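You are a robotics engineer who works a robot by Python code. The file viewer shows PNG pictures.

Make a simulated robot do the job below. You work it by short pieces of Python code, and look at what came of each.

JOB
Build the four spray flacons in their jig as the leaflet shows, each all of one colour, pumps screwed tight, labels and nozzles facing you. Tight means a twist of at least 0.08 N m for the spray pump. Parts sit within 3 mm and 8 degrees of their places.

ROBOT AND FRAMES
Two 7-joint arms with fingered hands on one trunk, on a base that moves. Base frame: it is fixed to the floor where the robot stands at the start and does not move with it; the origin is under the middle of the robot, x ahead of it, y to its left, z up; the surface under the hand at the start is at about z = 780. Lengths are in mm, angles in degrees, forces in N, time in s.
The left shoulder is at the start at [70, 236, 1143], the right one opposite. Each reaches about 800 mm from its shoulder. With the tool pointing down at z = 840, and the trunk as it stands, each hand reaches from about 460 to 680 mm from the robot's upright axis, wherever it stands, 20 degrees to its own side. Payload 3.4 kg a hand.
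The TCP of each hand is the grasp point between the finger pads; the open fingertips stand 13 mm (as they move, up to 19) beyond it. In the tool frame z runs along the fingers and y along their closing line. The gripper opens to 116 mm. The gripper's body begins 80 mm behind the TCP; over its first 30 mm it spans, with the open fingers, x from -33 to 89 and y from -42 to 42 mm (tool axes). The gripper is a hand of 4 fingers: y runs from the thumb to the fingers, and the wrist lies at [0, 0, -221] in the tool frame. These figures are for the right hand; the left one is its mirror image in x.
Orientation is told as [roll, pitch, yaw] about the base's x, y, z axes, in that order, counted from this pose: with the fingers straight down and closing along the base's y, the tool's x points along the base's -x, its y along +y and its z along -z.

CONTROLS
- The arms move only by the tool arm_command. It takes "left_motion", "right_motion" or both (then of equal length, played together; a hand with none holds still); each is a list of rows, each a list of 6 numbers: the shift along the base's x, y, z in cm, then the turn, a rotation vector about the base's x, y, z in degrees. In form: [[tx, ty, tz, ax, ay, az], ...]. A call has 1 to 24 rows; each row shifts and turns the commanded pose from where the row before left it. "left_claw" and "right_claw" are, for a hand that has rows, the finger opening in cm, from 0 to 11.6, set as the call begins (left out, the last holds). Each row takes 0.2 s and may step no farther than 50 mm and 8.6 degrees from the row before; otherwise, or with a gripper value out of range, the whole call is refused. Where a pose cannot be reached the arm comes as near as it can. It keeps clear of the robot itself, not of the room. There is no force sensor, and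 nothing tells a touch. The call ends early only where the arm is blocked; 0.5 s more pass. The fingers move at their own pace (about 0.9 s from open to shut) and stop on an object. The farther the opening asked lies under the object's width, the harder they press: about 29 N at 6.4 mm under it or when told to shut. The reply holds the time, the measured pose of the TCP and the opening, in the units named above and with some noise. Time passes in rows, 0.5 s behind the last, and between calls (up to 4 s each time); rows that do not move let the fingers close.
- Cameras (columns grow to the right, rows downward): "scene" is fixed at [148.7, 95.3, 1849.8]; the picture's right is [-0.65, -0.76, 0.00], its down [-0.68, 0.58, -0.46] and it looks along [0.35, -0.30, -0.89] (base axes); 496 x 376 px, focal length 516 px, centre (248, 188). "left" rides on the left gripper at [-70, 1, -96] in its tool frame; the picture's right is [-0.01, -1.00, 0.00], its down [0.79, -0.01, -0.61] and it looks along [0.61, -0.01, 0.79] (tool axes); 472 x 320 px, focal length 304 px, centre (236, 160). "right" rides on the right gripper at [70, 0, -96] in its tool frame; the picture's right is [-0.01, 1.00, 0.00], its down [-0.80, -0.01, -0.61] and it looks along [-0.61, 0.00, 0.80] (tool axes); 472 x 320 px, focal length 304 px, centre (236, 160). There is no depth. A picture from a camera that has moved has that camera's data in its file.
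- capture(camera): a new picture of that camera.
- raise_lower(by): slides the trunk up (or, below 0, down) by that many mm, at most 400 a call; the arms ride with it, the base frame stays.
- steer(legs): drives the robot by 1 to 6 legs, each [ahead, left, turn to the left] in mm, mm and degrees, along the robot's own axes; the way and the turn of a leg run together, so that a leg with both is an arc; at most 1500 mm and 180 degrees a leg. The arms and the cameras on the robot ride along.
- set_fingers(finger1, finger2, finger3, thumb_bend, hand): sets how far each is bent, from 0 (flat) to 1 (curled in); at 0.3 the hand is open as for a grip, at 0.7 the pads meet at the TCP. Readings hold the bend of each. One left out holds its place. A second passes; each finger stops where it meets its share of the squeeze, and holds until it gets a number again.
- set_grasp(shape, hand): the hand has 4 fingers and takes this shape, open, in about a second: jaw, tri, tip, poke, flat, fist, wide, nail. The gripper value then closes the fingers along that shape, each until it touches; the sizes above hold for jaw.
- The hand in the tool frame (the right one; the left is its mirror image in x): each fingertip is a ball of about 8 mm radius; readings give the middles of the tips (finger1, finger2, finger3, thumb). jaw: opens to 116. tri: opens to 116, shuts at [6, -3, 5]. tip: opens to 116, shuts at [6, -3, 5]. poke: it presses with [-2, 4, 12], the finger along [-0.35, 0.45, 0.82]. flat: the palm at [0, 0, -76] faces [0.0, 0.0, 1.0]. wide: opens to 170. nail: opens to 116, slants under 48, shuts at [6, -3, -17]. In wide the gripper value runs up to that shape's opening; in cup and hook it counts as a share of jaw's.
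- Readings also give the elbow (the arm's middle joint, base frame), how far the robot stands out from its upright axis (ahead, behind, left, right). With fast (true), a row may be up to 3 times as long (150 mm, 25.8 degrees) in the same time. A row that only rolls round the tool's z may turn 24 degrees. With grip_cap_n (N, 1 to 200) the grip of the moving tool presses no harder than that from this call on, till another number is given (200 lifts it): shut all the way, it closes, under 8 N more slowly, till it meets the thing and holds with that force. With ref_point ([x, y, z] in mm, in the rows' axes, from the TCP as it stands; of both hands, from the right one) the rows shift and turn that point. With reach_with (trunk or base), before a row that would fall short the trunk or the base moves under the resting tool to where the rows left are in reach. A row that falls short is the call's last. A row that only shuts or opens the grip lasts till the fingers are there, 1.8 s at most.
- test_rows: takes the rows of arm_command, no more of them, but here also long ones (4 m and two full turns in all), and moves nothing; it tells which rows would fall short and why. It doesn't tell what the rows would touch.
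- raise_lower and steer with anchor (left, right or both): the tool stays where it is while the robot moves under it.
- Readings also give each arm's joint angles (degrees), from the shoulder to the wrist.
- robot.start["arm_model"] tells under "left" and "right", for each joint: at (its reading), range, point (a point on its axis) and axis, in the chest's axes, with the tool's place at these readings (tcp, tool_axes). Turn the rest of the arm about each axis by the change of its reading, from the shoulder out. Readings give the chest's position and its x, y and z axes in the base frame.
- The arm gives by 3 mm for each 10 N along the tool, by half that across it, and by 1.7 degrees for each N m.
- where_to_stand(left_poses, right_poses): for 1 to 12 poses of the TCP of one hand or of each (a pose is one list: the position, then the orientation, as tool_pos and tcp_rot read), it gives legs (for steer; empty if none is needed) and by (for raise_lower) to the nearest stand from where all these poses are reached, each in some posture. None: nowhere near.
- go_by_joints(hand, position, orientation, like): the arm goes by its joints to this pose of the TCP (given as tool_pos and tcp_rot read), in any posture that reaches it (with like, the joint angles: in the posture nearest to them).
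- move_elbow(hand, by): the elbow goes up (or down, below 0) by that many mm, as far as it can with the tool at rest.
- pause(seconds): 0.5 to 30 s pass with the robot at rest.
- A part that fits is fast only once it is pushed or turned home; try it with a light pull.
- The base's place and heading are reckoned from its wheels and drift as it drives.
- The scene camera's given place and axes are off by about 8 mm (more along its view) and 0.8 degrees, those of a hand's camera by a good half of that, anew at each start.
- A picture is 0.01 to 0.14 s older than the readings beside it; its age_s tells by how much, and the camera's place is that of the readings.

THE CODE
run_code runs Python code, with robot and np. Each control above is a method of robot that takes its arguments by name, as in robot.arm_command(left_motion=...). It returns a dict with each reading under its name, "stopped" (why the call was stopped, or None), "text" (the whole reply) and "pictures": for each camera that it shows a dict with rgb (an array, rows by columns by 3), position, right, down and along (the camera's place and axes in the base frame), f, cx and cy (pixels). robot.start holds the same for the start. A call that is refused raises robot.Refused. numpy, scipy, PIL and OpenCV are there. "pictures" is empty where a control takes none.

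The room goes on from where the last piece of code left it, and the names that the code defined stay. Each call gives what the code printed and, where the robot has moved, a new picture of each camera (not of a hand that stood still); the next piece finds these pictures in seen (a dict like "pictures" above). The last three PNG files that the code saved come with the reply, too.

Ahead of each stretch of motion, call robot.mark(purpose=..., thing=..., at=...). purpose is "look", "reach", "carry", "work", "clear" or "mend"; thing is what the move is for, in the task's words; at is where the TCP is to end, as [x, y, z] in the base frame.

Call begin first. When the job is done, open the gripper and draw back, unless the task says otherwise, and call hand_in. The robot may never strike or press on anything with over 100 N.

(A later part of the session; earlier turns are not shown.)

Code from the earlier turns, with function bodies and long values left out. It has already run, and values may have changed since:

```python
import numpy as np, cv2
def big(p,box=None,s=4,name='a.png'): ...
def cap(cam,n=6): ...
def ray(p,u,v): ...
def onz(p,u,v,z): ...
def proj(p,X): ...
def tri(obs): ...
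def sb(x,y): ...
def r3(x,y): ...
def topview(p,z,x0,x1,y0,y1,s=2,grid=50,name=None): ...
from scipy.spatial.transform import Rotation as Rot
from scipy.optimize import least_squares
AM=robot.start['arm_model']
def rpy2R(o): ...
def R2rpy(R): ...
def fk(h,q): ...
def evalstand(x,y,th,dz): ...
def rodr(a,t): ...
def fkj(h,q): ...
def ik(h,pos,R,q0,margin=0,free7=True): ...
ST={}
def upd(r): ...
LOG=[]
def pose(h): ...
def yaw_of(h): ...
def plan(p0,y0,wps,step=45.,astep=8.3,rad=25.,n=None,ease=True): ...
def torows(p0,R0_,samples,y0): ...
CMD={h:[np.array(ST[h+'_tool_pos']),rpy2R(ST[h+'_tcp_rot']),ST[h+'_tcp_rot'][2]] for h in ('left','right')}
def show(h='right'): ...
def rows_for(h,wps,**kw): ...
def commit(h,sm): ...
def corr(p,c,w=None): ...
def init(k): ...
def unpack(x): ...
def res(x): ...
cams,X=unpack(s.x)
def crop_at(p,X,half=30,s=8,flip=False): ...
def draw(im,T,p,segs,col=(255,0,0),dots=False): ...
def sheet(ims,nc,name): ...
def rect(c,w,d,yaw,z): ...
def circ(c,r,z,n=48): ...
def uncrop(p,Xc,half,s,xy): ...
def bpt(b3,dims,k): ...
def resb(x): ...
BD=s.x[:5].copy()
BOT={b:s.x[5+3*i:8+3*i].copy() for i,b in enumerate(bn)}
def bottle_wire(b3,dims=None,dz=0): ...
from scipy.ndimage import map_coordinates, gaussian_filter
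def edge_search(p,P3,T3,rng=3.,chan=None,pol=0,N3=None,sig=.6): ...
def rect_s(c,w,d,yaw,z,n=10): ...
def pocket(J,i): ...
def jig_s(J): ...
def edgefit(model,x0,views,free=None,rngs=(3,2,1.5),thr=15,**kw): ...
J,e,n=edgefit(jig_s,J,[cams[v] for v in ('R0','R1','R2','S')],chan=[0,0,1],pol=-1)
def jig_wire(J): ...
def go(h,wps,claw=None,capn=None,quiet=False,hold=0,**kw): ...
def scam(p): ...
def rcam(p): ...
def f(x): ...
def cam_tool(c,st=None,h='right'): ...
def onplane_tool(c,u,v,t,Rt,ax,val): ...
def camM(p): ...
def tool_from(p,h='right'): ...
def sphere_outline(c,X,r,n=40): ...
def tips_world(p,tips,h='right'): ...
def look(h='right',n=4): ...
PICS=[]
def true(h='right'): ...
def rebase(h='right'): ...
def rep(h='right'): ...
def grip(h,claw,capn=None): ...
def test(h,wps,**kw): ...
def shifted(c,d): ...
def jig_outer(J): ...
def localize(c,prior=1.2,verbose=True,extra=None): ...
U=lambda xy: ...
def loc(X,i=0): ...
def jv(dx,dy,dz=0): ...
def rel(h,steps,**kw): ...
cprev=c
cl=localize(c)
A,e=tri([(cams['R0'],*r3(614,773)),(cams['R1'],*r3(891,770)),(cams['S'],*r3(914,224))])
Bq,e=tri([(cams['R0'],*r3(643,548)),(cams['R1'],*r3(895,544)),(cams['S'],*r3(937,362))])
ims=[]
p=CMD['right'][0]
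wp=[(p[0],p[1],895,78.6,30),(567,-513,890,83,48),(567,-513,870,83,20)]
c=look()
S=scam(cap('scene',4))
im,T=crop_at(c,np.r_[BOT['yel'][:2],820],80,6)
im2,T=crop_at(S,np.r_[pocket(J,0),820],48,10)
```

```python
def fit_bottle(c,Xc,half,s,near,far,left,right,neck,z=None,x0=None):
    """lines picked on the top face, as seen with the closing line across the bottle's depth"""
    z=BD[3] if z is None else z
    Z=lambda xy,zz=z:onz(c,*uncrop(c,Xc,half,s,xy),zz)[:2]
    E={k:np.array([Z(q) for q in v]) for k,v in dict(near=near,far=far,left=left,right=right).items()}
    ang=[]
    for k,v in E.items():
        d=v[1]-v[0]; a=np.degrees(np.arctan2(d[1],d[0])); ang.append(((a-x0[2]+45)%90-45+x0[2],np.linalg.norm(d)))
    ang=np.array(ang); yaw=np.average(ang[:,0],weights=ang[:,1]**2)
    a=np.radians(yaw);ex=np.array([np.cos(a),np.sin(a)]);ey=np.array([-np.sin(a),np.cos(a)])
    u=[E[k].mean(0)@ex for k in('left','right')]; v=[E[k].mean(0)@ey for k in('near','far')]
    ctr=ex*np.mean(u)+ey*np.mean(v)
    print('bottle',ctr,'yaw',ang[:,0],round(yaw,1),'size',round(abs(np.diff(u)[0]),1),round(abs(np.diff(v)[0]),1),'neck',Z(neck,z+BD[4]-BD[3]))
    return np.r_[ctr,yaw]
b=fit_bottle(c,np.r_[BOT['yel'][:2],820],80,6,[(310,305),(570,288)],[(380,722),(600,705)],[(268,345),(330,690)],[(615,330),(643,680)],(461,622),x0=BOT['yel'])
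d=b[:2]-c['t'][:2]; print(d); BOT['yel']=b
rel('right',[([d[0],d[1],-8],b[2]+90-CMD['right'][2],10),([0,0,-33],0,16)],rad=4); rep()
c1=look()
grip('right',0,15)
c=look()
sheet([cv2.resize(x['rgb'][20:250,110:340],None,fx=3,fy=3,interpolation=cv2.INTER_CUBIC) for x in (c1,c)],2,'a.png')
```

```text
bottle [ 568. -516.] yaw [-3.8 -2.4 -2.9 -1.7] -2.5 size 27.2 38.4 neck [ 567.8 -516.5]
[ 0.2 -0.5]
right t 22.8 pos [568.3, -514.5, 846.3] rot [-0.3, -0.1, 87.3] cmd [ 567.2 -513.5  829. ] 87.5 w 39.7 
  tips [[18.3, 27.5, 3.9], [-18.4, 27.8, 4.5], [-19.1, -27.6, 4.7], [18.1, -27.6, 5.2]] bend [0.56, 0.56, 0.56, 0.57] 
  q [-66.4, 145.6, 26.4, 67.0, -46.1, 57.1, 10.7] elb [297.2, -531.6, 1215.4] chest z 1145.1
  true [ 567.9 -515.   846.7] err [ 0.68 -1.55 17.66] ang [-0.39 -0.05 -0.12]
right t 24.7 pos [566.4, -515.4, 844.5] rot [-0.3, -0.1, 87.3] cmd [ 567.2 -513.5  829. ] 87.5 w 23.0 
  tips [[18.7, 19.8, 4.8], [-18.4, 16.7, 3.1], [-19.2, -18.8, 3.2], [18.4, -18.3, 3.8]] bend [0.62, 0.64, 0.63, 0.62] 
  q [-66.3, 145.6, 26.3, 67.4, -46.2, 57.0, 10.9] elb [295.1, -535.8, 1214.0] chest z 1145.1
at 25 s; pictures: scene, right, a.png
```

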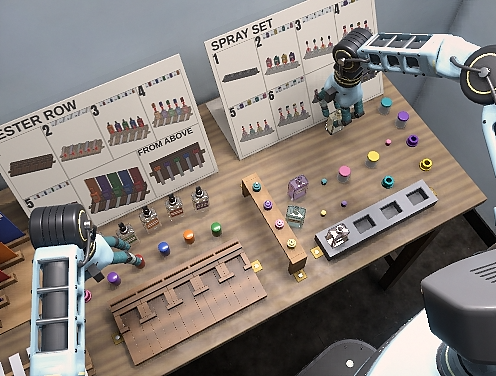

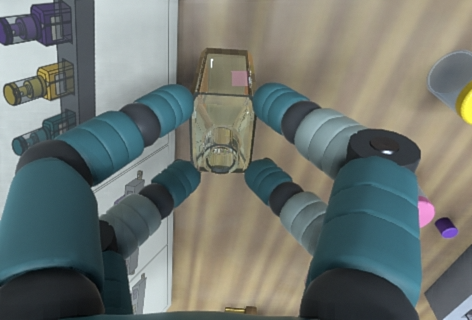

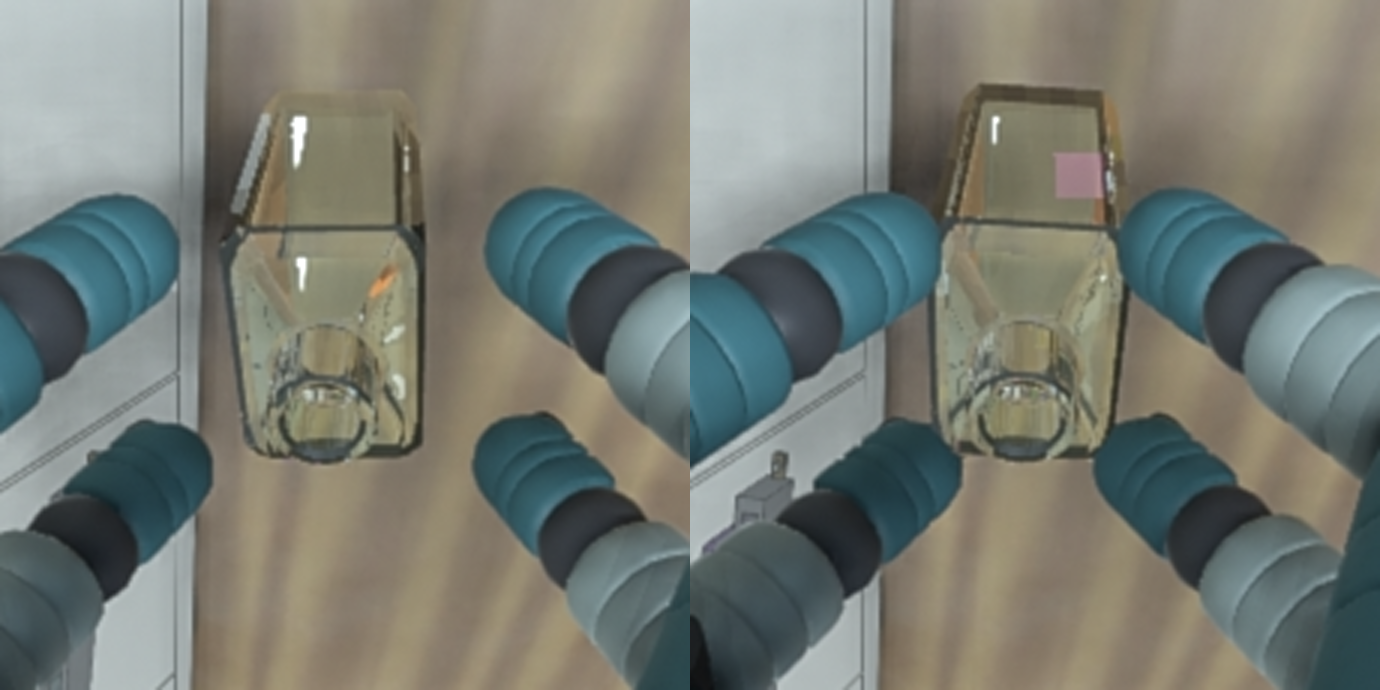

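```python
chest=np.array(ST['chest position']); print(chest)
q_now=np.array(ST['right_joint angles'])
TG=dict(botY=[568,-516,829],botP=[490,-322,829],botT=[440,-268,829],P1=[345,-306,837],P1h=[345,-306,960],P4=[303,-516,837],P4h=[303,-516,960],capT=[527,-650,805],capP=[471,-651,805],pumpT=[531,-234,868],pumpTh=[531,-234,965],pumpY=[385,-205,868],pumpYh=[385,-205,965],nozY=[413,-332,790],nozT=[471,-390,790],colY=[350,-607,792])
def best_margin(h,p,yaw,dz,seed):
    for m in (25,20,15,10,6,3,0):
        q,e=ik(h,np.array(p)-chest-[0,0,dz],rpy2R([0,0,yaw]),seed,margin=m) if m<=9 else ikm(h,np.array(p)-chest-[0,0,dz],rpy2R([0,0,yaw]),seed,m)
        if e<1: return m,q
    return -1,q
def ikm(h,pos,R,q0,m):
    lo,hi=np.array(AM[h]['range']).T; mm=np.array([m,m,m,3,m,m,0]); lo=lo+mm;hi=hi-mm; lo[6]=-700;hi[6]=700
    q0=np.array(q0,float)
    def f(q):
        p,Rq,_,_=fkj(h,q); return np.r_[p-pos,Rot.from_matrix(Rq@R.T).as_rotvec()*300,1e-3*(q-q0)]
    def Jf(q):
        p,Rq,ps,ax=fkj(h,q); return np.vstack([np.cross(ax,p-ps).T*np.pi/180,ax.T*300*np.pi/180,1e-3*np.eye(7)])
    s=least_squares(f,np.clip(q0,lo+.1,hi-.1),Jf,bounds=(lo,hi),max_nfev=40); return s.x,np.linalg.norm(s.fun[:6])
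for nm,seed in (('A',[-50,135,30,90,-60,55,30]),('B',[70,50,-78,90,-100,90,60])):
  for dz in (50,0,-50,-100,-150):
    print(nm,dz,' '.join(f"{k}:{best_margin('right',p,80,dz,seed)[0]}" for k,p in TG.items()))
for dz in (50,0,-50,-100): print('left',dz,[best_margin('left',p,0,dz,AM['left']['at'])[0] for p in ([596,175,792],[345,-306,870],[345,-306,920])])
```

```text
[   5.8 -154.6 1145.1]
A 50 botY:-1 botP:-1 botT:-1 P1:-1 P1h:10 P4:25 P4h:15 capT:-1 capP:-1 pumpT:-1 pumpTh:-1 pumpY:-1 pumpYh:-1 nozY:-1 nozT:-1 colY:25
A 0 botY:-1 botP:-1 botT:-1 P1:3 P1h:15 P4:20 P4h:25 capT:-1 capP:6 pumpT:-1 pumpTh:-1 pumpY:-1 pumpYh:-1 nozY:-1 nozT:0 colY:25
A -50 botY:0 botP:0 botT:-1 P1:10 P1h:15 P4:15 P4h:25 capT:3 capP:15 pumpT:-1 pumpTh:-1 pumpY:-1 pumpYh:-1 nozY:3 nozT:6 colY:25
A -100 botY:6 botP:3 botT:0 P1:10 P1h:15 P4:25 P4h:25 capT:10 capP:25 pumpT:-1 pumpTh:-1 pumpY:-1 pumpYh:-1 nozY:6 nozT:10 colY:25
A -150 botY:6 botP:3 botT:3 P1:15 P1h:15 P4:25 P4h:20 capT:15 capP:25 pumpT:-1 pumpTh:-1 pumpY:-1 pumpYh:-1 nozY:10 nozT:10 colY:25
B 50 botY:25 botP:25 botT:25 P1:25 P1h:25 P4:25 P4h:25 capT:25 capP:25 pumpT:25 pumpTh:25 pumpY:25 pumpYh:25 nozY:25 nozT:25 colY:25
B 0 botY:25 botP:25 botT:25 P1:25 P1h:25 P4:25 P4h:25 capT:25 capP:25 pumpT:25 pumpTh:25 pumpY:25 pumpYh:25 nozY:25 nozT:25 colY:25
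B -50 botY:25 botP:25 botT:25 P1:25 P1h:25 P4:25 P4h:25 capT:25 capP:25 pumpT:25 pumpTh:25 pumpY:25 pumpYh:25 nozY:25 nozT:25 colY:25
B -100 botY:25 botP:25 botT:25 P1:25 P1h:25 P4:25 P4h:25 capT:25 capP:25 pumpT:25 pumpTh:25 pumpY:25 pumpYh:25 nozY:25 nozT:25 colY:25
B -150 botY:25 botP:25 botT:25 P1:25 P1h:20 P4:25 P4h:20 capT:25 capP:25 pumpT:25 pumpTh:20 pumpY:25 pumpYh:25 nozY:25 nozT:25 colY:25
left 50 [25, 10, 10]
left 0 [25, 10, 10]
left -50 [25, 10, 10]
left -100 [25, 10, 10]
at 25 s; pictures: none, as the robot has not moved
```

```python
print(robot.test_rows(right_motion=[[0,0,0,0,0,0]])['text'])
print(robot.test_rows(right_motion=[[0,0,-1.7,0,0,0]])['text'])
print(tips_world(c['raw'],ST['right_fingertips']))
```

```text
every row is in reach
right fingertips at the last pose, as now bent (base frame): [[546.0, -534.0, 840.0], [551.0, -496.0, 841.0], [587.0, -498.0, 841.0], [584.0, -536.0, 841.0]]
right hand would fall short: row 1 (row 1: joint 1, 2 at its end (1 is at the shoulder); short by 10.0 mm and 0.0 degrees; another posture of the arm reaches the last pose; with reach_with the robot looks for a place from which the rows are in reach)
right fingertips at the last pose, as now bent (base frame): [[546.0, -534.0, 823.0], [551.0, -496.0, 824.0], [587.0, -498.0, 824.0], [584.0, -536.0, 824.0]]
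[[ 545.9 -531.7  839.9]
 [ 550.6 -494.7  841.7]
 [ 586.1 -495.6  841.9]
 [ 583.9 -533.1  841.2]]
at 25 s; pictures: scene
```

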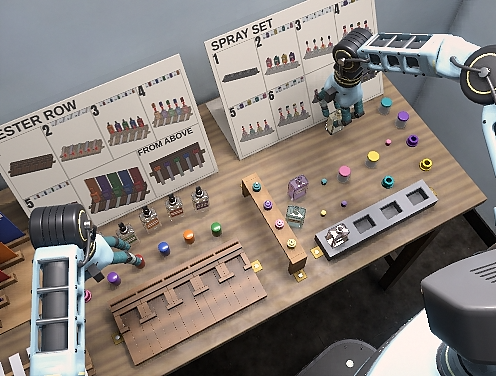

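```python
def go(h,wps,claw=None,capn=None,quiet=False,hold=0,force=False,**kw):
    global LAST
    rows,sm=rows_for(h,wps,**kw); rows+= [[0.]*6]*hold
    t=robot.test_rows(**{h+'_motion':rows[:24]})['text']
    if not t.startswith('every') and not force: raise RuntimeError(t)
    for i in range(0,len(rows),24):
        a={h+'_motion':rows[i:i+24]}
        if claw is not None and i==0: a[h+'_claw']=claw/10
        if capn is not None and i==0: a['grip_cap_n']=capn
        LAST=r=upd(robot.arm_command(**a))
        head=r['text'].split('clock:')[0].strip()
        if head: print('REPLY:',head)
        if r['stopped']: raise RuntimeError(r['text'])
    commit(h,sm); LOG.append((h,CMD[h][0].copy(),CMD[h][2],dict(ST)))
    if not quiet: show(h)
    e=np.array(ST[h+'_tool_pos'])-CMD[h][0]
    if np.linalg.norm(e)>10: raise RuntimeError('off by %s\n%s'%(e,r['text']))
    return r
CMD['right'][0]=np.array([566.6,-514.5,845.])
robot.mark(purpose='mend',thing='yellow flacon bottle',at=[567,-515,829])
r=grip('right',38); 
c=look()
im,T=crop_at(c,np.r_[BOT['yel'][:2],820],80,6);draw(im,T,c,bottle_wire(BOT['yel']));sheet([im],1,'a.png'); print(c['t'])
```

```text
right t 25.7 pos [566.5, -515.3, 844.9] rot [-0.3, -0.1, 87.3] cmd [ 566.6 -514.5  845. ] 87.5 w 38.5 
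  tips [[19.4, 27.0, 5.1], [-18.9, 27.2, 5.5], [-19.4, -27.4, 4.0], [18.4, -26.2, 3.1]] bend [0.57, 0.57, 0.57, 0.57] 
  q [-66.3, 145.6, 26.3, 67.3, -46.2, 57.0, 10.9] elb [295.1, -535.8, 1214.0] chest z 1145.1
[ 566.5 -513.9  845.3]
at 26 s; pictures: scene, right, a.png
```

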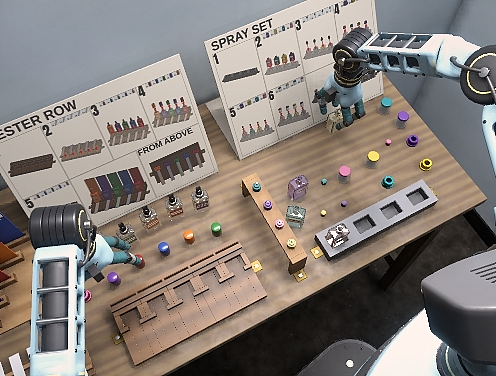

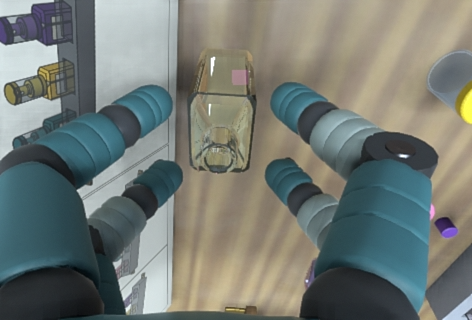

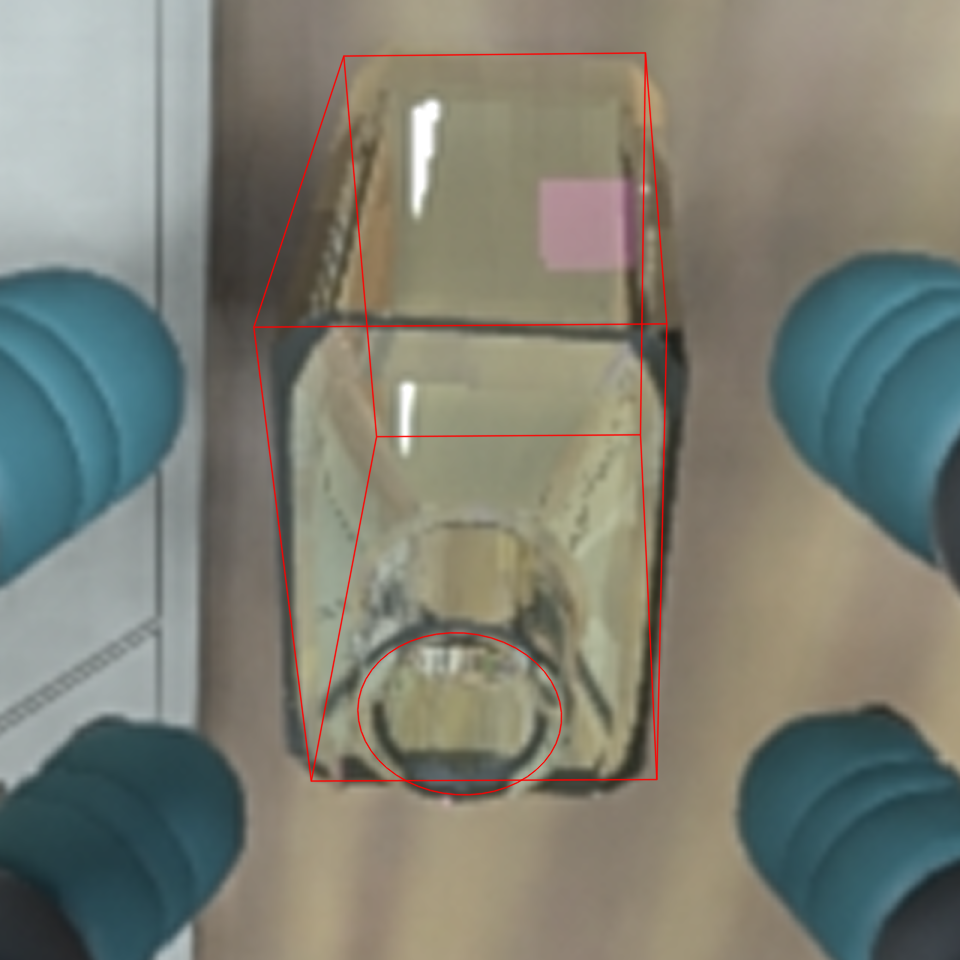

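```python
b=fit_bottle(c,np.r_[BOT['yel'][:2],820],80,6,[(320,314),(640,328)],[(330,780),(600,795)],[(271,360),(288,740)],[(688,350),(645,770)],(460,712),x0=BOT['yel'])
d=b[:2]-c['t'][:2]; print(d); BOT['yel']=b
rel('right',[([d[0],d[1],0],b[2]+90-CMD['right'][2],10)])
z0=ST['right_tool_pos'][2]
r=upd(robot.raise_lower(by=-16)); 
for h in CMD: CMD[h][0][2]-=16
show(); rep()
c1=look()
sheet([cv2.resize(x['rgb'][20:250,110:340],None,fx=3,fy=3,interpolation=cv2.INTER_CUBIC) for x in (c1,PICS[1])],2,'a.png')
```

```text
bottle [ 568.1 -515.7] yaw [-5.7 -7.  -6.6 -6.3] -6.4 size 27.3 39.2 neck [ 568.  -516.3]
[ 1.6 -1.9]
right t 26.6 pos [567.5, -516.0, 846.8] rot [-0.1, -0.1, 83.6] cmd [ 568.2 -516.4  845. ] 83.6 w 38.5 
  tips [[19.4, 27.0, 5.1], [-18.9, 27.2, 5.5], [-19.4, -27.4, 4.0], [18.4, -26.2, 3.1]] bend [0.57, 0.57, 0.57, 0.57] 
  q [-66.4, 146.0, 25.8, 66.5, -45.3, 57.2, 13.9] elb [295.1, -533.2, 1216.5] chest z 1145.1
right t 27.5 pos [566.8, -518.6, 830.9] rot [-0.1, -0.2, 83.6] cmd [ 568.2 -516.4  829. ] 83.6 w 38.5 
  tips [[19.4, 27.0, 5.1], [-18.9, 27.2, 5.5], [-19.4, -27.4, 4.0], [18.4, -26.2, 3.1]] bend [0.57, 0.57, 0.57, 0.57] 
  q [-66.3, 146.4, 24.9, 66.4, -44.3, 56.8, 13.4] elb [300.6, -528.0, 1202.8] chest z 1129.4
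  true [ 567.5 -516.8  831.3] err [-0.69 -0.44  2.33] ang [-0.27 -0.18 -0.06]
at 28 s; pictures: scene, right, left, a.png
```

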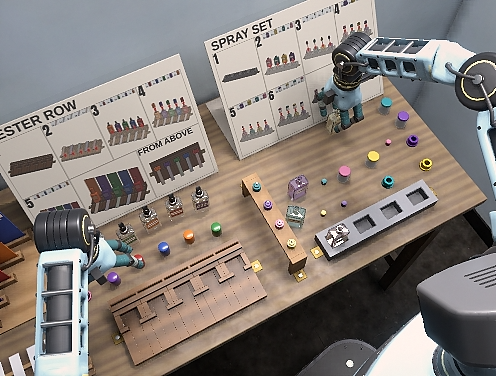

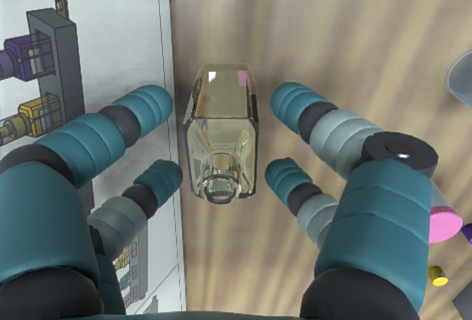

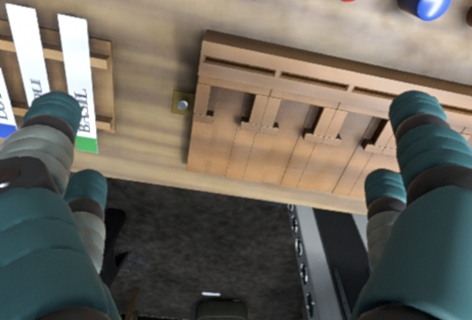

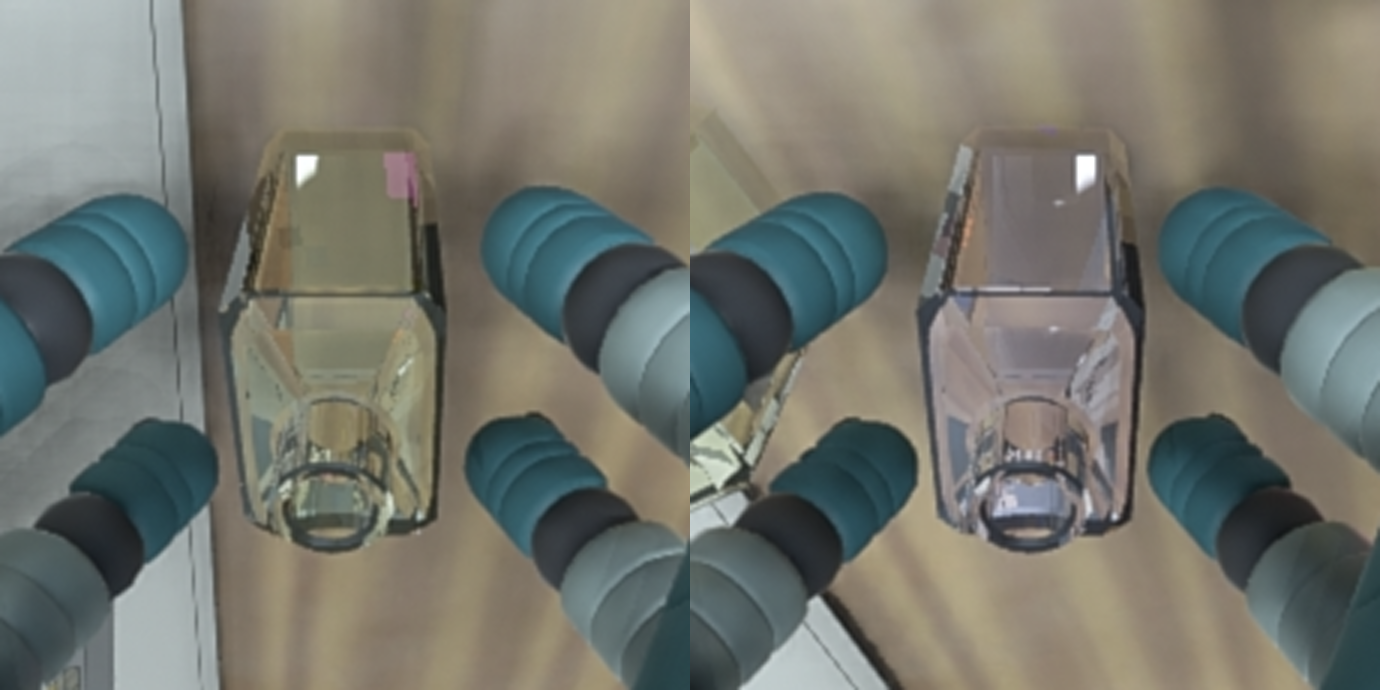

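```python
grip('right',0,15)
CMD['right'][0]=np.array([567.4,-517.2,830.8])
p=CMD['right'][0]; P3=pocket(J,2)
robot.mark(purpose='carry',thing='yellow flacon bottle',at=[317,-446,837])
go('right',[(p[0]-2,p[1],885,CMD['right'][2],25),(P3[0],P3[1],890,78.6,45),(P3[0],P3[1],868,78.6,15)]); rep()
c=look(); cl=localize(c); print(cl['t'])
Xc=np.r_[P3,830]
im,T=crop_at(c,Xc,115,5);draw(im,T,cl,jig_wire(J));sheet([im],1,'a.png')
```

```text
right t 29.1 pos [567.0, -518.6, 830.4] rot [-0.1, -0.2, 83.6] cmd [ 568.2 -516.4  829. ] 83.6 w 24.9 
  tips [[19.3, 18.2, 3.7], [-19.3, 17.3, 4.1], [-18.9, -19.1, 4.6], [19.3, -18.2, 4.1]] bend [0.63, 0.63, 0.62, 0.62] 
  q [-66.3, 146.4, 24.9, 66.4, -44.3, 56.8, 13.5] elb [295.8, -527.2, 1197.8] chest z 1129.4
right t 31.9 pos [317.9, -445.7, 864.7] rot [-0.3, -0.4, 78.7] cmd [ 316.9 -446.2  868. ] 78.6 w 24.1 
  tips [[18.2, 16.5, 3.6], [-19.3, 17.3, 4.1], [-18.9, -19.1, 4.6], [18.5, -16.6, 3.1]] bend [0.65, 0.63, 0.62, 0.62] 
  q [-14.0, 127.2, -4.2, 140.2, -79.1, 49.5, 61.0] elb [137.8, -608.9, 1279.7] chest z 1126.4
  true [ 316.5 -443.6  866. ] err [-0.39  2.6  -1.97] ang [-0.23 -0.35  0.1 ]
localize d [-1.07 -4.92  1.38] n 203 med 0.2
[ 315.4 -448.5  867.4]
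at 32 s; pictures: scene, right, a.png
```

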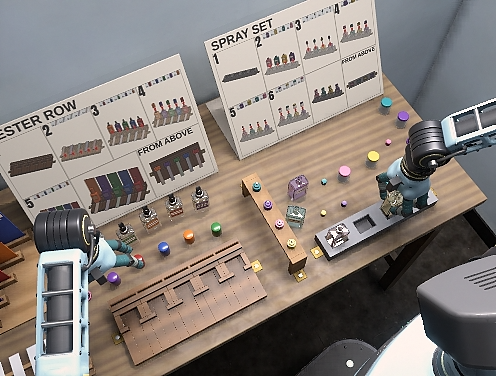

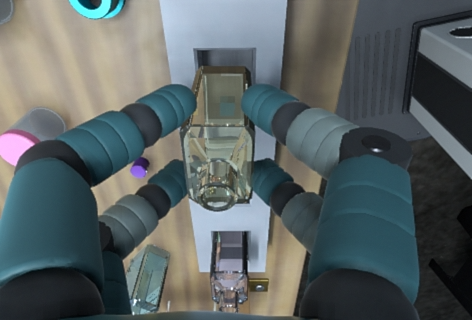

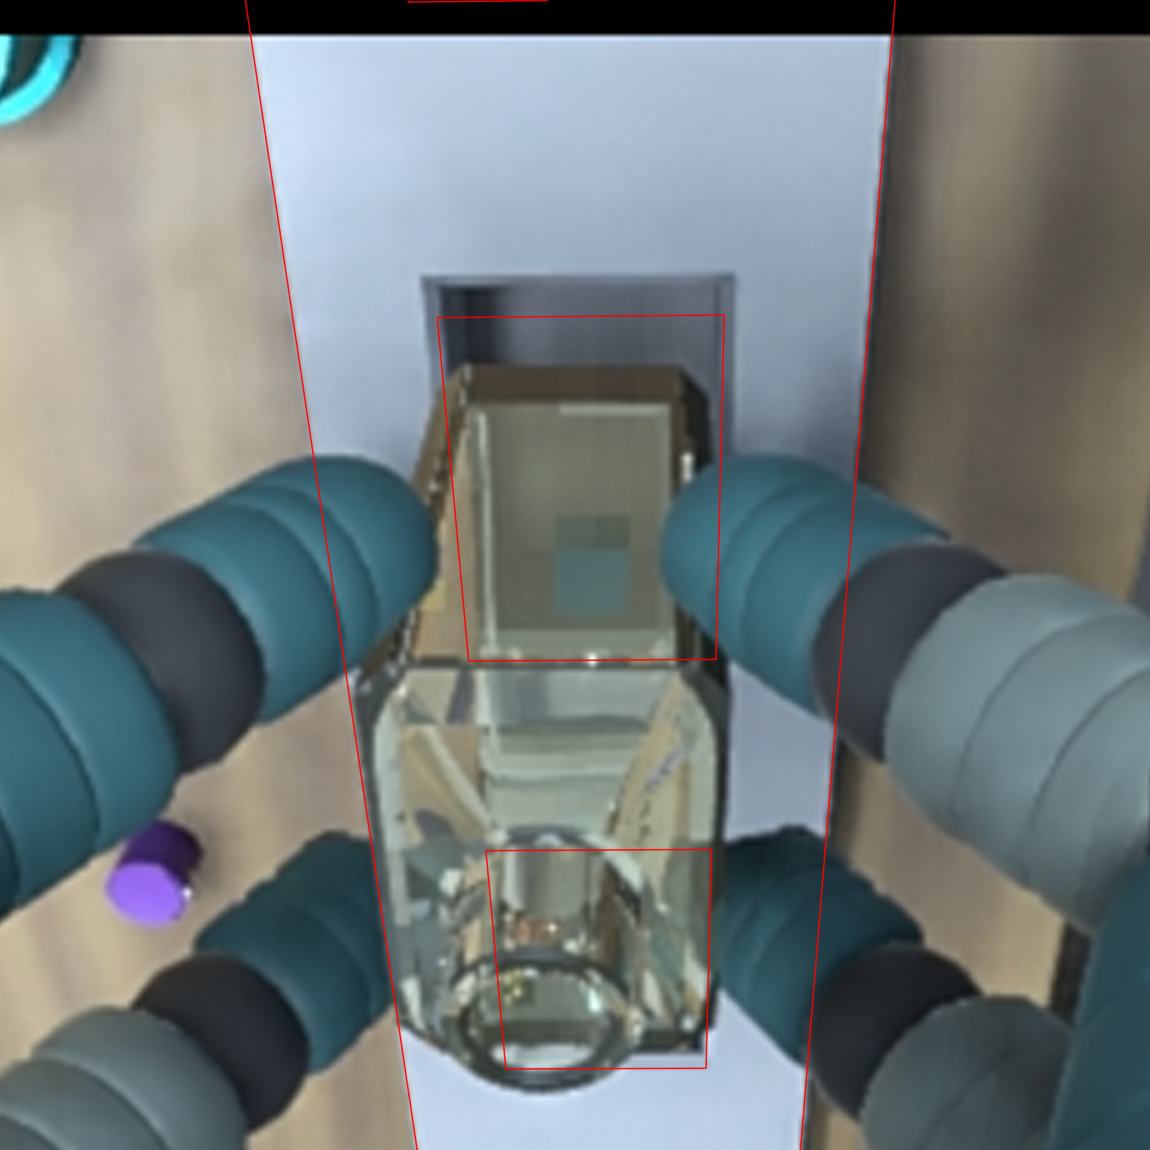

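```python
def jig_all(J):
    o=[rect_s(J,J[5],J[6],J[2],J[3],100)]
    for i in range(4):
        P,T,N=rect_s(pocket(J,i),J[7],J[8],J[2],J[3],14); o.append((P,T,-N))
    return [np.concatenate(k) for k in zip(*o)]
def jig_meas(q,J,rng):
    P,T,N=jig_all(J); fr=(P-q['position'])@q['along']>20
    uv,n,st=edge_search(q,P,T,rng,N3=N,chan=[0,0,1],pol=-1,sig=.5)
    ok=fr&(st>8)
    for k_ in (2.,4.):
        ins=uv-k_*n; col=np.stack([map_coordinates(q['rgbf'][...,k],[ins[:,1],ins[:,0]],order=1) for k in range(3)],1)
        ok&=(col[:,2]>col[:,0]*1.08)&(col[:,0]>85)&(col[:,2]>col[:,1]*1.03)&(col[:,0]>col[:,1]*.82)
    return uv,n,ok
def rot_shift(c,w):
    q=shifted(c,w[:3]); 
    if len(w)>3:
        M=Rot.from_rotvec(np.radians(w[3:6])).as_matrix()
        for k in ('right','down','along'): q[k]=M@c[k]
    return q
hi=[PICS[3],PICS[4],PICS[-1]]
W=np.array([[-2,-2.4,1.7,0,0,0],[-.6,-2.8,2.5,0,0,0],[-.5,-2.3,1.4,0,0,0]],float)
J2=J.copy(); J2[7]=44.6;J2[8]=32.4
for rng in (3,2,1.5):
    M=[jig_meas(rot_shift(q,w),J2,rng) for q,w in zip(hi,W)]
    def f(x):
        Jx=J2.copy();Jx[2]=x[0];Jx[4:9]=x[1:6];P=jig_all(Jx)[0];r=[(x[1]-71.5)/.15,(x[2]-286)/.5,(x[3]-60.2)/.2]
        for q,w,(uv,n,ok) in zip(hi,x[6:].reshape(-1,6),M):
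            r+=list(((proj(rot_shift(q,w),P)-uv)*n).sum(1)[ok]/.6)+list(w/[3,3,3,.08,.08,.08])
        return np.array(r)
    s=least_squares(f,np.r_[J2[2],J2[4:9],W.ravel()],loss='soft_l1'); J2[2]=s.x[0];J2[4:9]=s.x[1:6];W=s.x[6:].reshape(-1,6)
print(np.array2string(J2,precision=2));print(np.array2string(W,precision=2),[m[2].sum() for m in M])
ims=[]
for q,w,(uv,n,ok) in zip(hi,W,M):
    q=rot_shift(q,w); im=cv2.resize(q['rgb'],None,fx=3,fy=3,interpolation=cv2.INTER_CUBIC); T=lambda u:u*3+1
    draw(im,T,q,[rect(pocket(J2,i),J2[7],J2[8],J2[2],J2[3]) for i in range(4)])
    for u in uv[ok]: cv2.circle(im,tuple(np.round(T(u)).astype(int)),2,(0,255,0),-1)
    ims.append(im[:,400:950]); print(q['t'])
sheet(ims,3,'a.png')
```

```text
[ 323.93 -411.13  -11.42  803.82   71.42  289.32   59.49   39.71   32.23]
[[-1.04  1.51 -1.67 -0.03  0.01 -0.03]
 [-0.18  1.22  0.03  0.   -0.    0.05]
 [ 0.04  1.18 -1.62  0.01 -0.07 -0.02]] [np.int64(69), np.int64(46), np.int64(242)]
[ 345.1 -306.9  867.8]
[ 345.2 -306.   836.3]
[ 316.6 -442.4  864.4]
at 32 s; pictures: a.png
```

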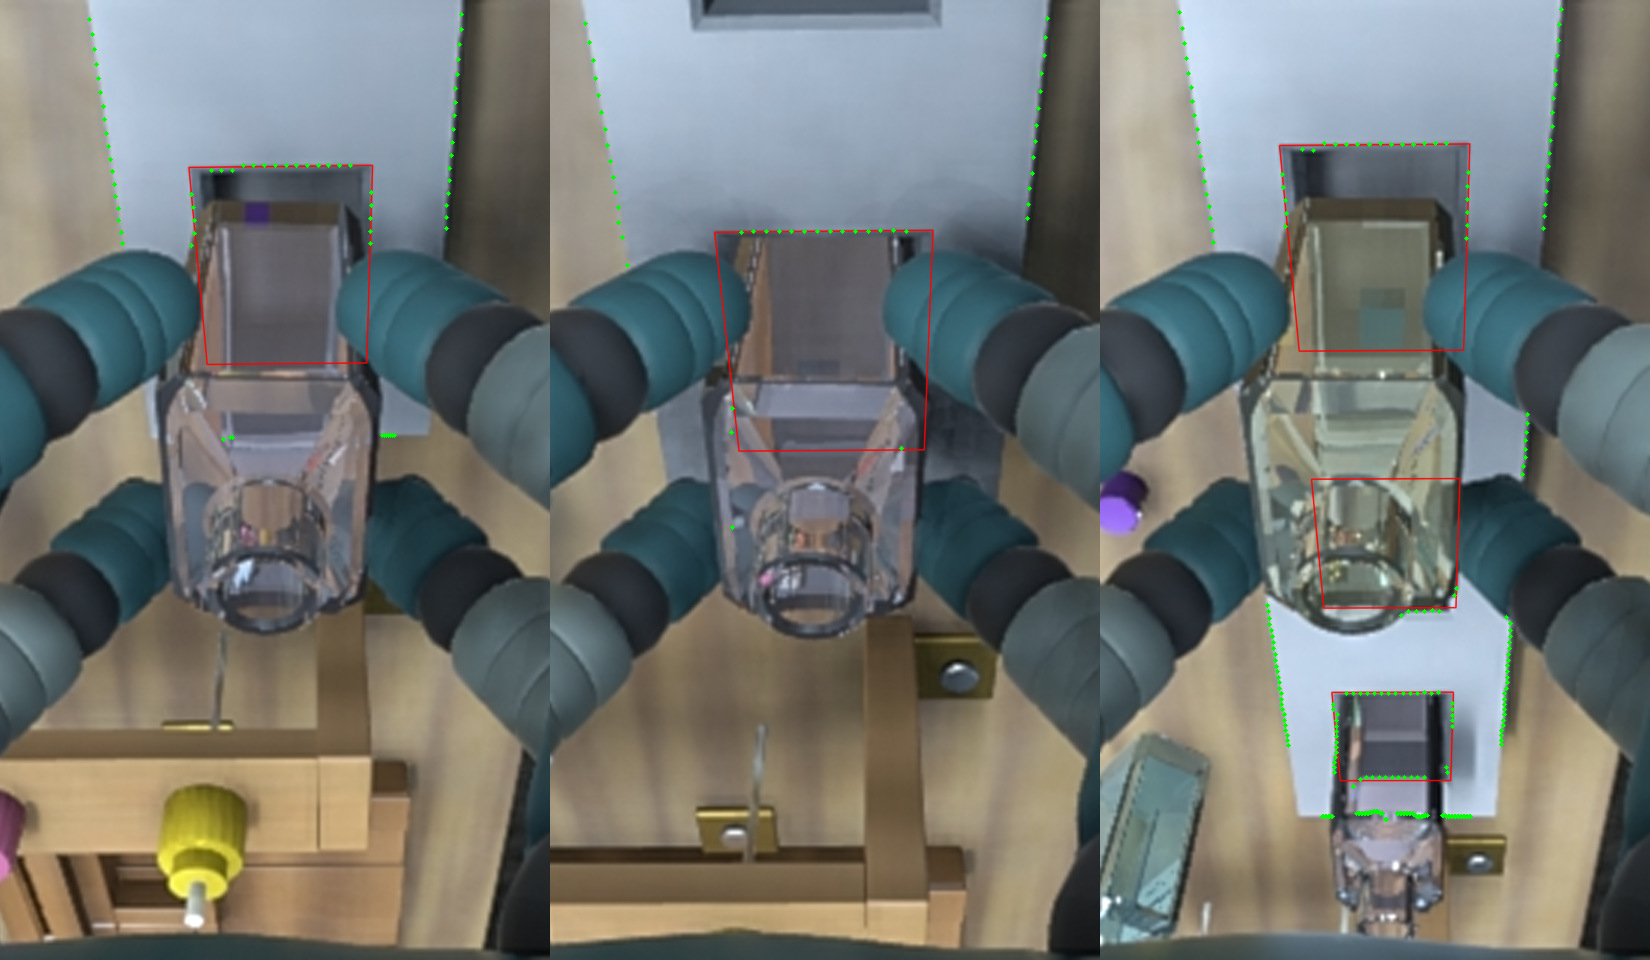

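```python
def mask_for(q,solids):
    m=np.zeros(q['rgb'].shape[:2],np.uint8)
    for P in solids:
        P=np.vstack(P) if isinstance(P,list) else P
        if ((P-q['position'])@q['along']).min()<5: continue
        cv2.fillConvexPoly(m,cv2.convexHull(np.round(proj(q,P)).astype(np.int32)),1)
    return cv2.dilate(m,np.ones((7,7),np.uint8))
def jig_meas(q,J,rng,solids=()):
    P,T,N=jig_all(J); fr=(P-q['position'])@q['along']>20
    uv,n,st=edge_search(q,P,T,rng,N3=N,chan=[0,0,1],pol=-1,sig=.5)
    ok=fr&(st>8)
    for k_ in (2.,4.):
        ins=uv-k_*n; col=np.stack([map_coordinates(q['rgbf'][...,k],[ins[:,1],ins[:,0]],order=1) for k in range(3)],1)
        ok&=(col[:,2]>col[:,0]*1.08)&(col[:,0]>75)&(col[:,2]>col[:,1]*1.03)&(col[:,0]>col[:,1]*.82)
    m=mask_for(q,solids); ok&=map_coordinates(m,[uv[:,1],uv[:,0]],order=0,mode='nearest')==0
    return uv,n,ok
def held_bottle(q):
    a=R2rpy(q['Rt'])[2]-90; ctr=q['t']+q['Rt']@[-2,0,0]; return bottle_wire(np.r_[ctr[:2],a],dz=q['t'][2]-830)
def jig_bottle(i): return bottle_wire(np.r_[pocket(J,i),J[2]],dz=8.3)
W=np.array([[-2,-2.4,1.2,0,0,0],[-.6,-2.8,2,0,0,0],[-.5,-2.3,0.5,0,0,0]],float)
J2=J.copy(); J2[7]=44.6;J2[8]=32.4; J2[6]=60
for rng in (4,2,1.5):
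    M=[]
    for k,(q,w) in enumerate(zip(hi,W)):
        q=rot_shift(q,w); M.append(jig_meas(q,J2,rng,[held_bottle(q)]+([jig_bottle(0)] if k==2 else [])))
    def f(x):
        Jx=J2.copy();Jx[2]=x[0];Jx[4:9]=x[1:6];P=jig_all(Jx)[0];r=[(x[1]-71.5)/.1,(x[2]-286)/.3,(x[3]-60.2)/.1]
        for q,w,(uv,n,ok) in zip(hi,x[6:].reshape(-1,6),M):
            r+=list(((proj(rot_shift(q,w),P)-uv)*n).sum(1)[ok]/.6)+list(w/[3,3,3,.08,.08,.08])
        return np.array(r)
    s=least_squares(f,np.r_[J2[2],J2[4:9],W.ravel()],loss='soft_l1'); J2[2]=s.x[0];J2[4:9]=s.x[1:6];W=s.x[6:].reshape(-1,6)
print(np.array2string(J2,precision=2));print(np.array2string(W,precision=2),[m[2].sum() for m in M])
ims=[]
for q,w,(uv,n,ok) in zip(hi,W,M):
    q=rot_shift(q,w); im=cv2.resize(q['rgb'],None,fx=3,fy=3,interpolation=cv2.INTER_CUBIC); T=lambda u:u*3+1
    draw(im,T,q,[rect(pocket(J2,i),J2[7],J2[8],J2[2],J2[3]) for i in range(4)])
    for u in uv[ok]: cv2.circle(im,tuple(np.round(T(u)).astype(int)),2,(0,255,0),-1)
    ims.append(im[:,400:950]); print(q['t'])
sheet(ims,3,'a.png')
```

```text
[ 323.93 -411.13  -11.35  803.82   71.55  286.01   60.12   45.41   32.44]
[[-1.85 -1.74  0.31  0.01  0.01 -0.03]
 [-0.67 -0.59  1.36 -0.01  0.    0.03]
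 [-0.44 -1.46  0.34 -0.26  0.01  0.  ]] [np.int64(58), np.int64(44), np.int64(126)]
[ 344.2 -310.2  869.8]
[ 344.7 -307.8  837.6]
[ 316.1 -445.   866.4]
at 32 s; pictures: a.png
```

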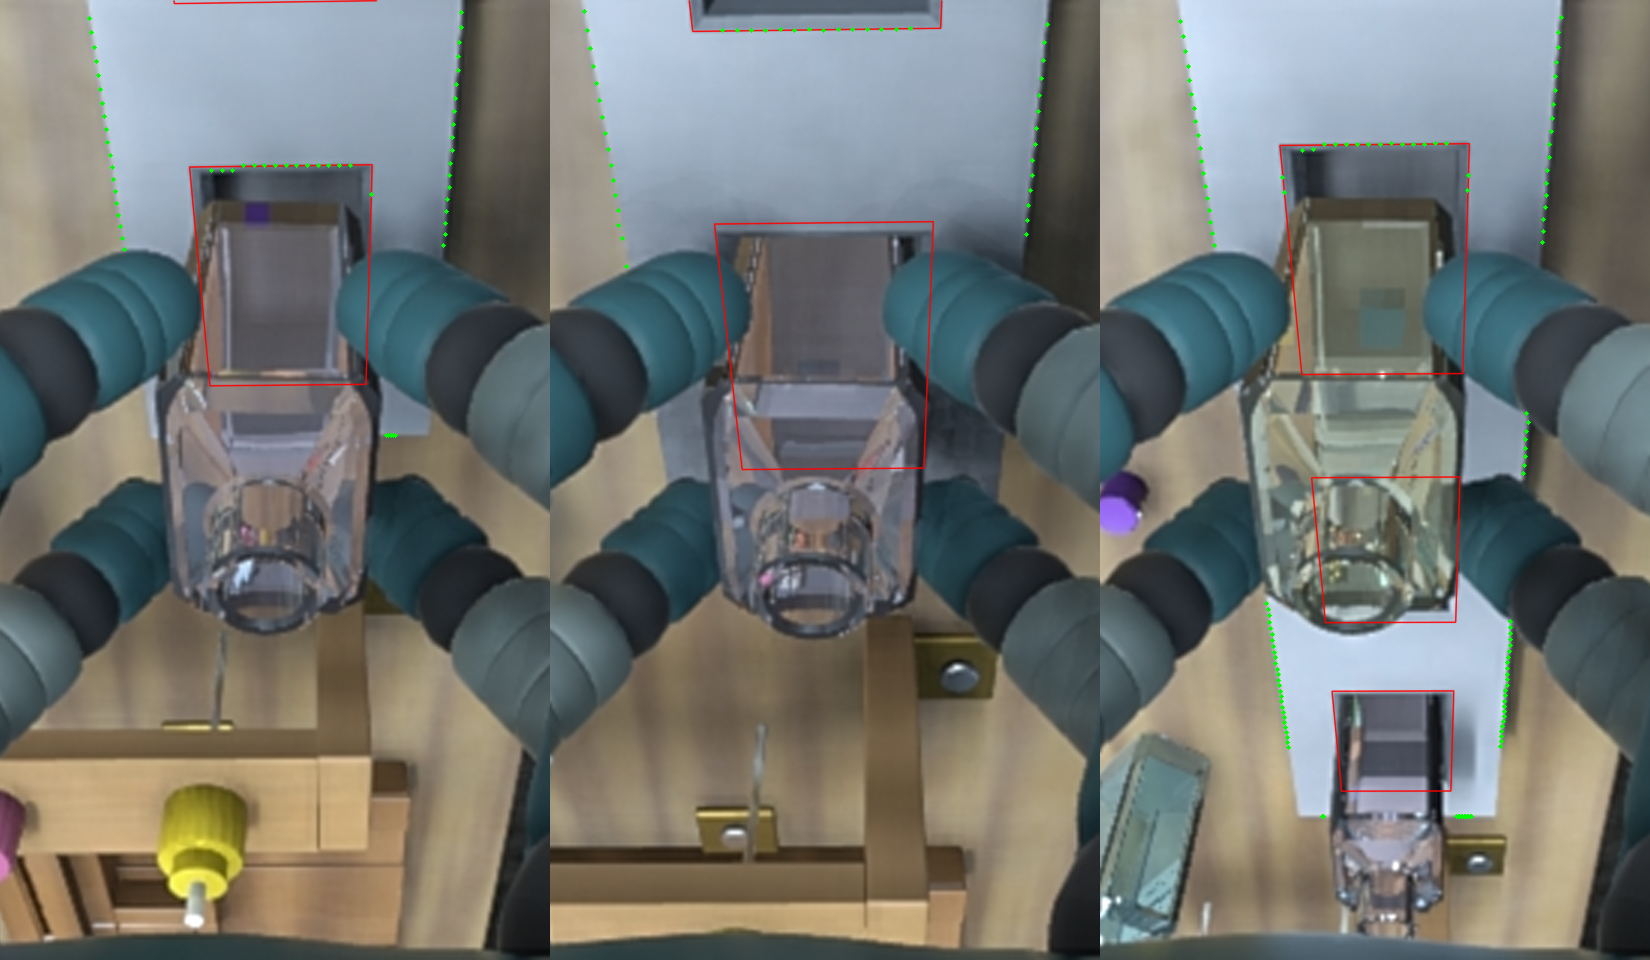

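```python
J[2]=-11.38;J[4]=71.5;J[5]=286;J[6]=60.1;J[7]=44.3;J[8]=32.4
def bottle_vs_pocket(q,i,Xc,pk,bot,top,neck,hb=52.3,crop=None):
    U=lambda xy:uncrop(crop or q,Xc,115,5,xy)
    a=np.array([loc(onz(q,*U(xy),J[3]),i) for xy in pk]); o=a.mean(0)+[0,J[7]/2]
    tz=q['t'][2]
    b=np.array([loc(onz(q,*U(xy),tz-hb),i)-o for xy in bot]); t_=np.array([loc(onz(q,*U(xy),tz-hb+55.6),i)-o for xy in top]); n_=loc(onz(q,*U(neck),tz-hb+72.3),i)-o
    print('pocket width',round(abs(a[0,0]-a[1,0]),1),'o',o,'bottom centre',b.mean(0)+[0,19.6],'top centre',t_.mean(0)+[0,19.6],'neck',n_)
    return b.mean(0)+[0,19.6]
q=rot_shift(hi[0],W[0]); bottle_vs_pocket(q,0,np.r_[pocket(J,0),830],[(417,290),(718,286)],[(447,345),(668,345)],[(400,637),(690,635)],(543,994),crop=hi[0])
q=rot_shift(hi[2],W[2]); e=bottle_vs_pocket(q,2,np.r_[P3,830],[(422,276),(736,274)],[(463,366),(680,366)],[(398,662),(682,664)],(540,1020),crop=hi[2])
robot.mark(purpose='carry',thing='yellow flacon bottle',at=[317,-446,836])
dz=837.2-q['t'][2]
rel('right',[(jv(-e[0],-e[1],-4),0,8),([0,0,dz+4-2.5],0,8)],rad=2,ease=False); rep()
c=look()
sheet([cv2.resize(x['rgb'][0:260,110:340],None,fx=3,fy=3,interpolation=cv2.INTER_CUBIC) for x in (PICS[5],c)],2,'a.png')
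```

```text
pocket width 32.1 o [-0.4 -0.3] bottom centre [ 0.7 -1.4] top centre [-0.2 -1.1] neck [ 0.1 -1.6]
pocket width 32.2 o [ 0.  -0.6] bottom centre [0.6 3.2] top centre [0.6 4.1] neck [0.6 3.3]
right t 33.4 pos [316.6, -450.4, 836.6] rot [-0.3, -0.5, 78.7] cmd [ 315.7 -449.1  836.3] 78.6 w 24.2 
  tips [[18.2, 16.5, 3.6], [-19.3, 17.3, 4.1], [-18.9, -19.1, 4.6], [18.5, -16.6, 3.1]] bend [0.65, 0.63, 0.62, 0.62] 
  q [-21.1, 126.7, -4.1, 138.8, -85.7, 45.7, 64.3] elb [157.3, -610.5, 1263.3] chest z 1126.5
  true [ 315.1 -448.7  837.2] err [-0.65  0.46  0.88] ang [-0.48 -0.49  0.17]
at 33 s; pictures: scene, right, a.png
```

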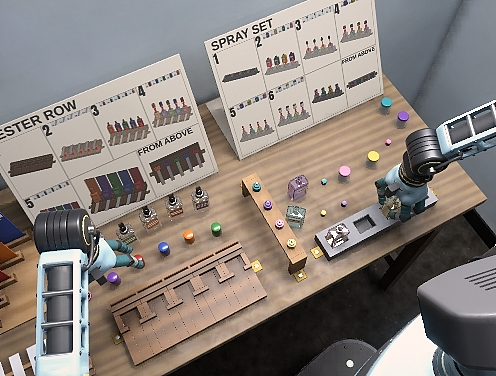

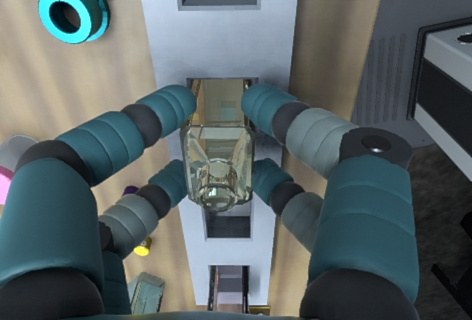

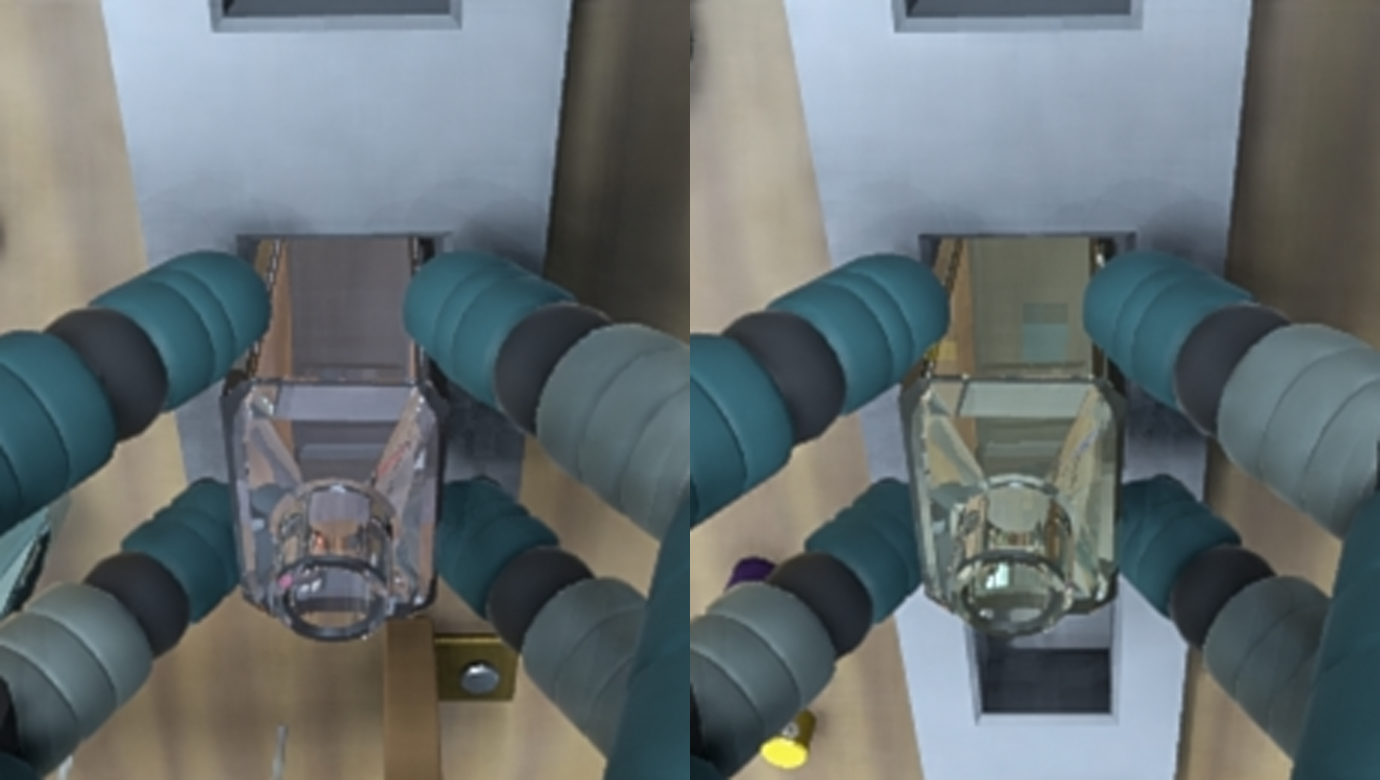

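```python
robot.mark(purpose='clear',thing='yellow flacon bottle',at=[330,-440,950])
rel('right',[([0,0,2],0,5)],claw=40,quiet=True)
p=CMD['right'][0]
go('right',[(p[0],p[1],890,78.6,30),(345,-440,955,80,40)])
chest=np.array(ST['chest position']); q0=np.array(ST['right_joint angles'])
for seed in ([70,50,-78,90,-100,90,60],[85,40,-85,90,-92,95,60],[60,50,-55,90,-100,100,60]):
    q1,e=ik('right',np.array([485,-326,950])-chest,rpy2R([0,0,81.7]),seed,margin=5); print(q1,e)
    for f_ in np.linspace(0,1,7):
        p_,R_,ps,_=fkj('right',q0+(q1-q0)*f_); print('  ',(p_+chest).round(0),R2rpy(R_).round(0),(ps[3]+chest).round(0))
```

```text
right t 36.4 pos [346.9, -440.6, 953.2] rot [-0.5, -0.4, 79.7] cmd [ 345. -440.  955.] 80.0 w 40.6 
  tips [[18.6, 28.5, 3.6], [-19.4, 28.1, 5.0], [-18.4, -28.1, 5.0], [19.7, -28.9, 5.6]] bend [0.56, 0.56, 0.56, 0.56] 
  q [-3.6, 127.4, 4.4, 134.2, -61.6, 64.1, 50.9] elb [112.0, -604.7, 1289.6] chest z 1126.4
[ 80.3  41.8 -70.2  98.5 -95.2 104.1  63.1] 0.00016923385026364942
   [ 344. -440.  956.] [-1. -0. 80.] [ 110. -604. 1293.]
   [ 368. -479.  965.] [-3. -8. 69.] [  80. -641. 1235.]
   [ 387. -490.  954.] [ -0. -14.  63.] [  83. -660. 1168.]
   [ 411. -470.  936.] [  4. -18.  62.] [ 116. -659. 1110.]
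   [ 437. -426.  925.] [  6. -17.  66.] [ 172. -639. 1076.]
   [ 463. -373.  929.] [  5. -11.  74.] [ 236. -602. 1072.]
   [ 485. -326.  950.] [ 0. -0. 82.] [ 292. -551. 1100.]
[ 89.2  43.5 -81.5  98.5 -89.2  98.   63.4] 0.0001336997087006694
   [ 344. -440.  956.] [-1. -0. 80.] [ 110. -604. 1293.]
   [ 367. -478.  965.] [-2. -9. 68.] [  77. -641. 1235.]
   [ 387. -485.  953.] [  1. -16.  61.] [  79. -660. 1169.]
   [ 411. -459.  936.] [  6. -20.  61.] [ 115. -660. 1114.]
   [ 437. -411.  926.] [  8. -20.  66.] [ 173. -640. 1085.]
   [ 461. -361.  930.] [  6. -13.  74.] [ 237. -605. 1091.]
   [ 485. -326.  950.] [ 0. -0. 82.] [ 290. -556. 1129.]
[  72.5   39.1  -60.1   98.5 -101.2  110.    62.2] 0.00036810917210530894
   [ 344. -440.  956.] [-1. -0. 80.] [ 110. -604. 1293.]
   [ 368. -479.  965.] [-3. -7. 70.] [  83. -642. 1233.]
   [ 388. -494.  954.] [ -1. -12.  65.] [  86. -660. 1165.]
   [ 411. -478.  935.] [  2. -15.  63.] [ 118. -658. 1104.]
   [ 438. -436.  924.] [  5. -15.  67.] [ 172. -636. 1065.]
   [ 464. -382.  928.] [  4. -10.  74.] [ 236. -596. 1054.]
   [ 485. -326.  950.] [ 0. -0. 82.] [ 293. -542. 1073.]
at 36 s; pictures: scene, right
```

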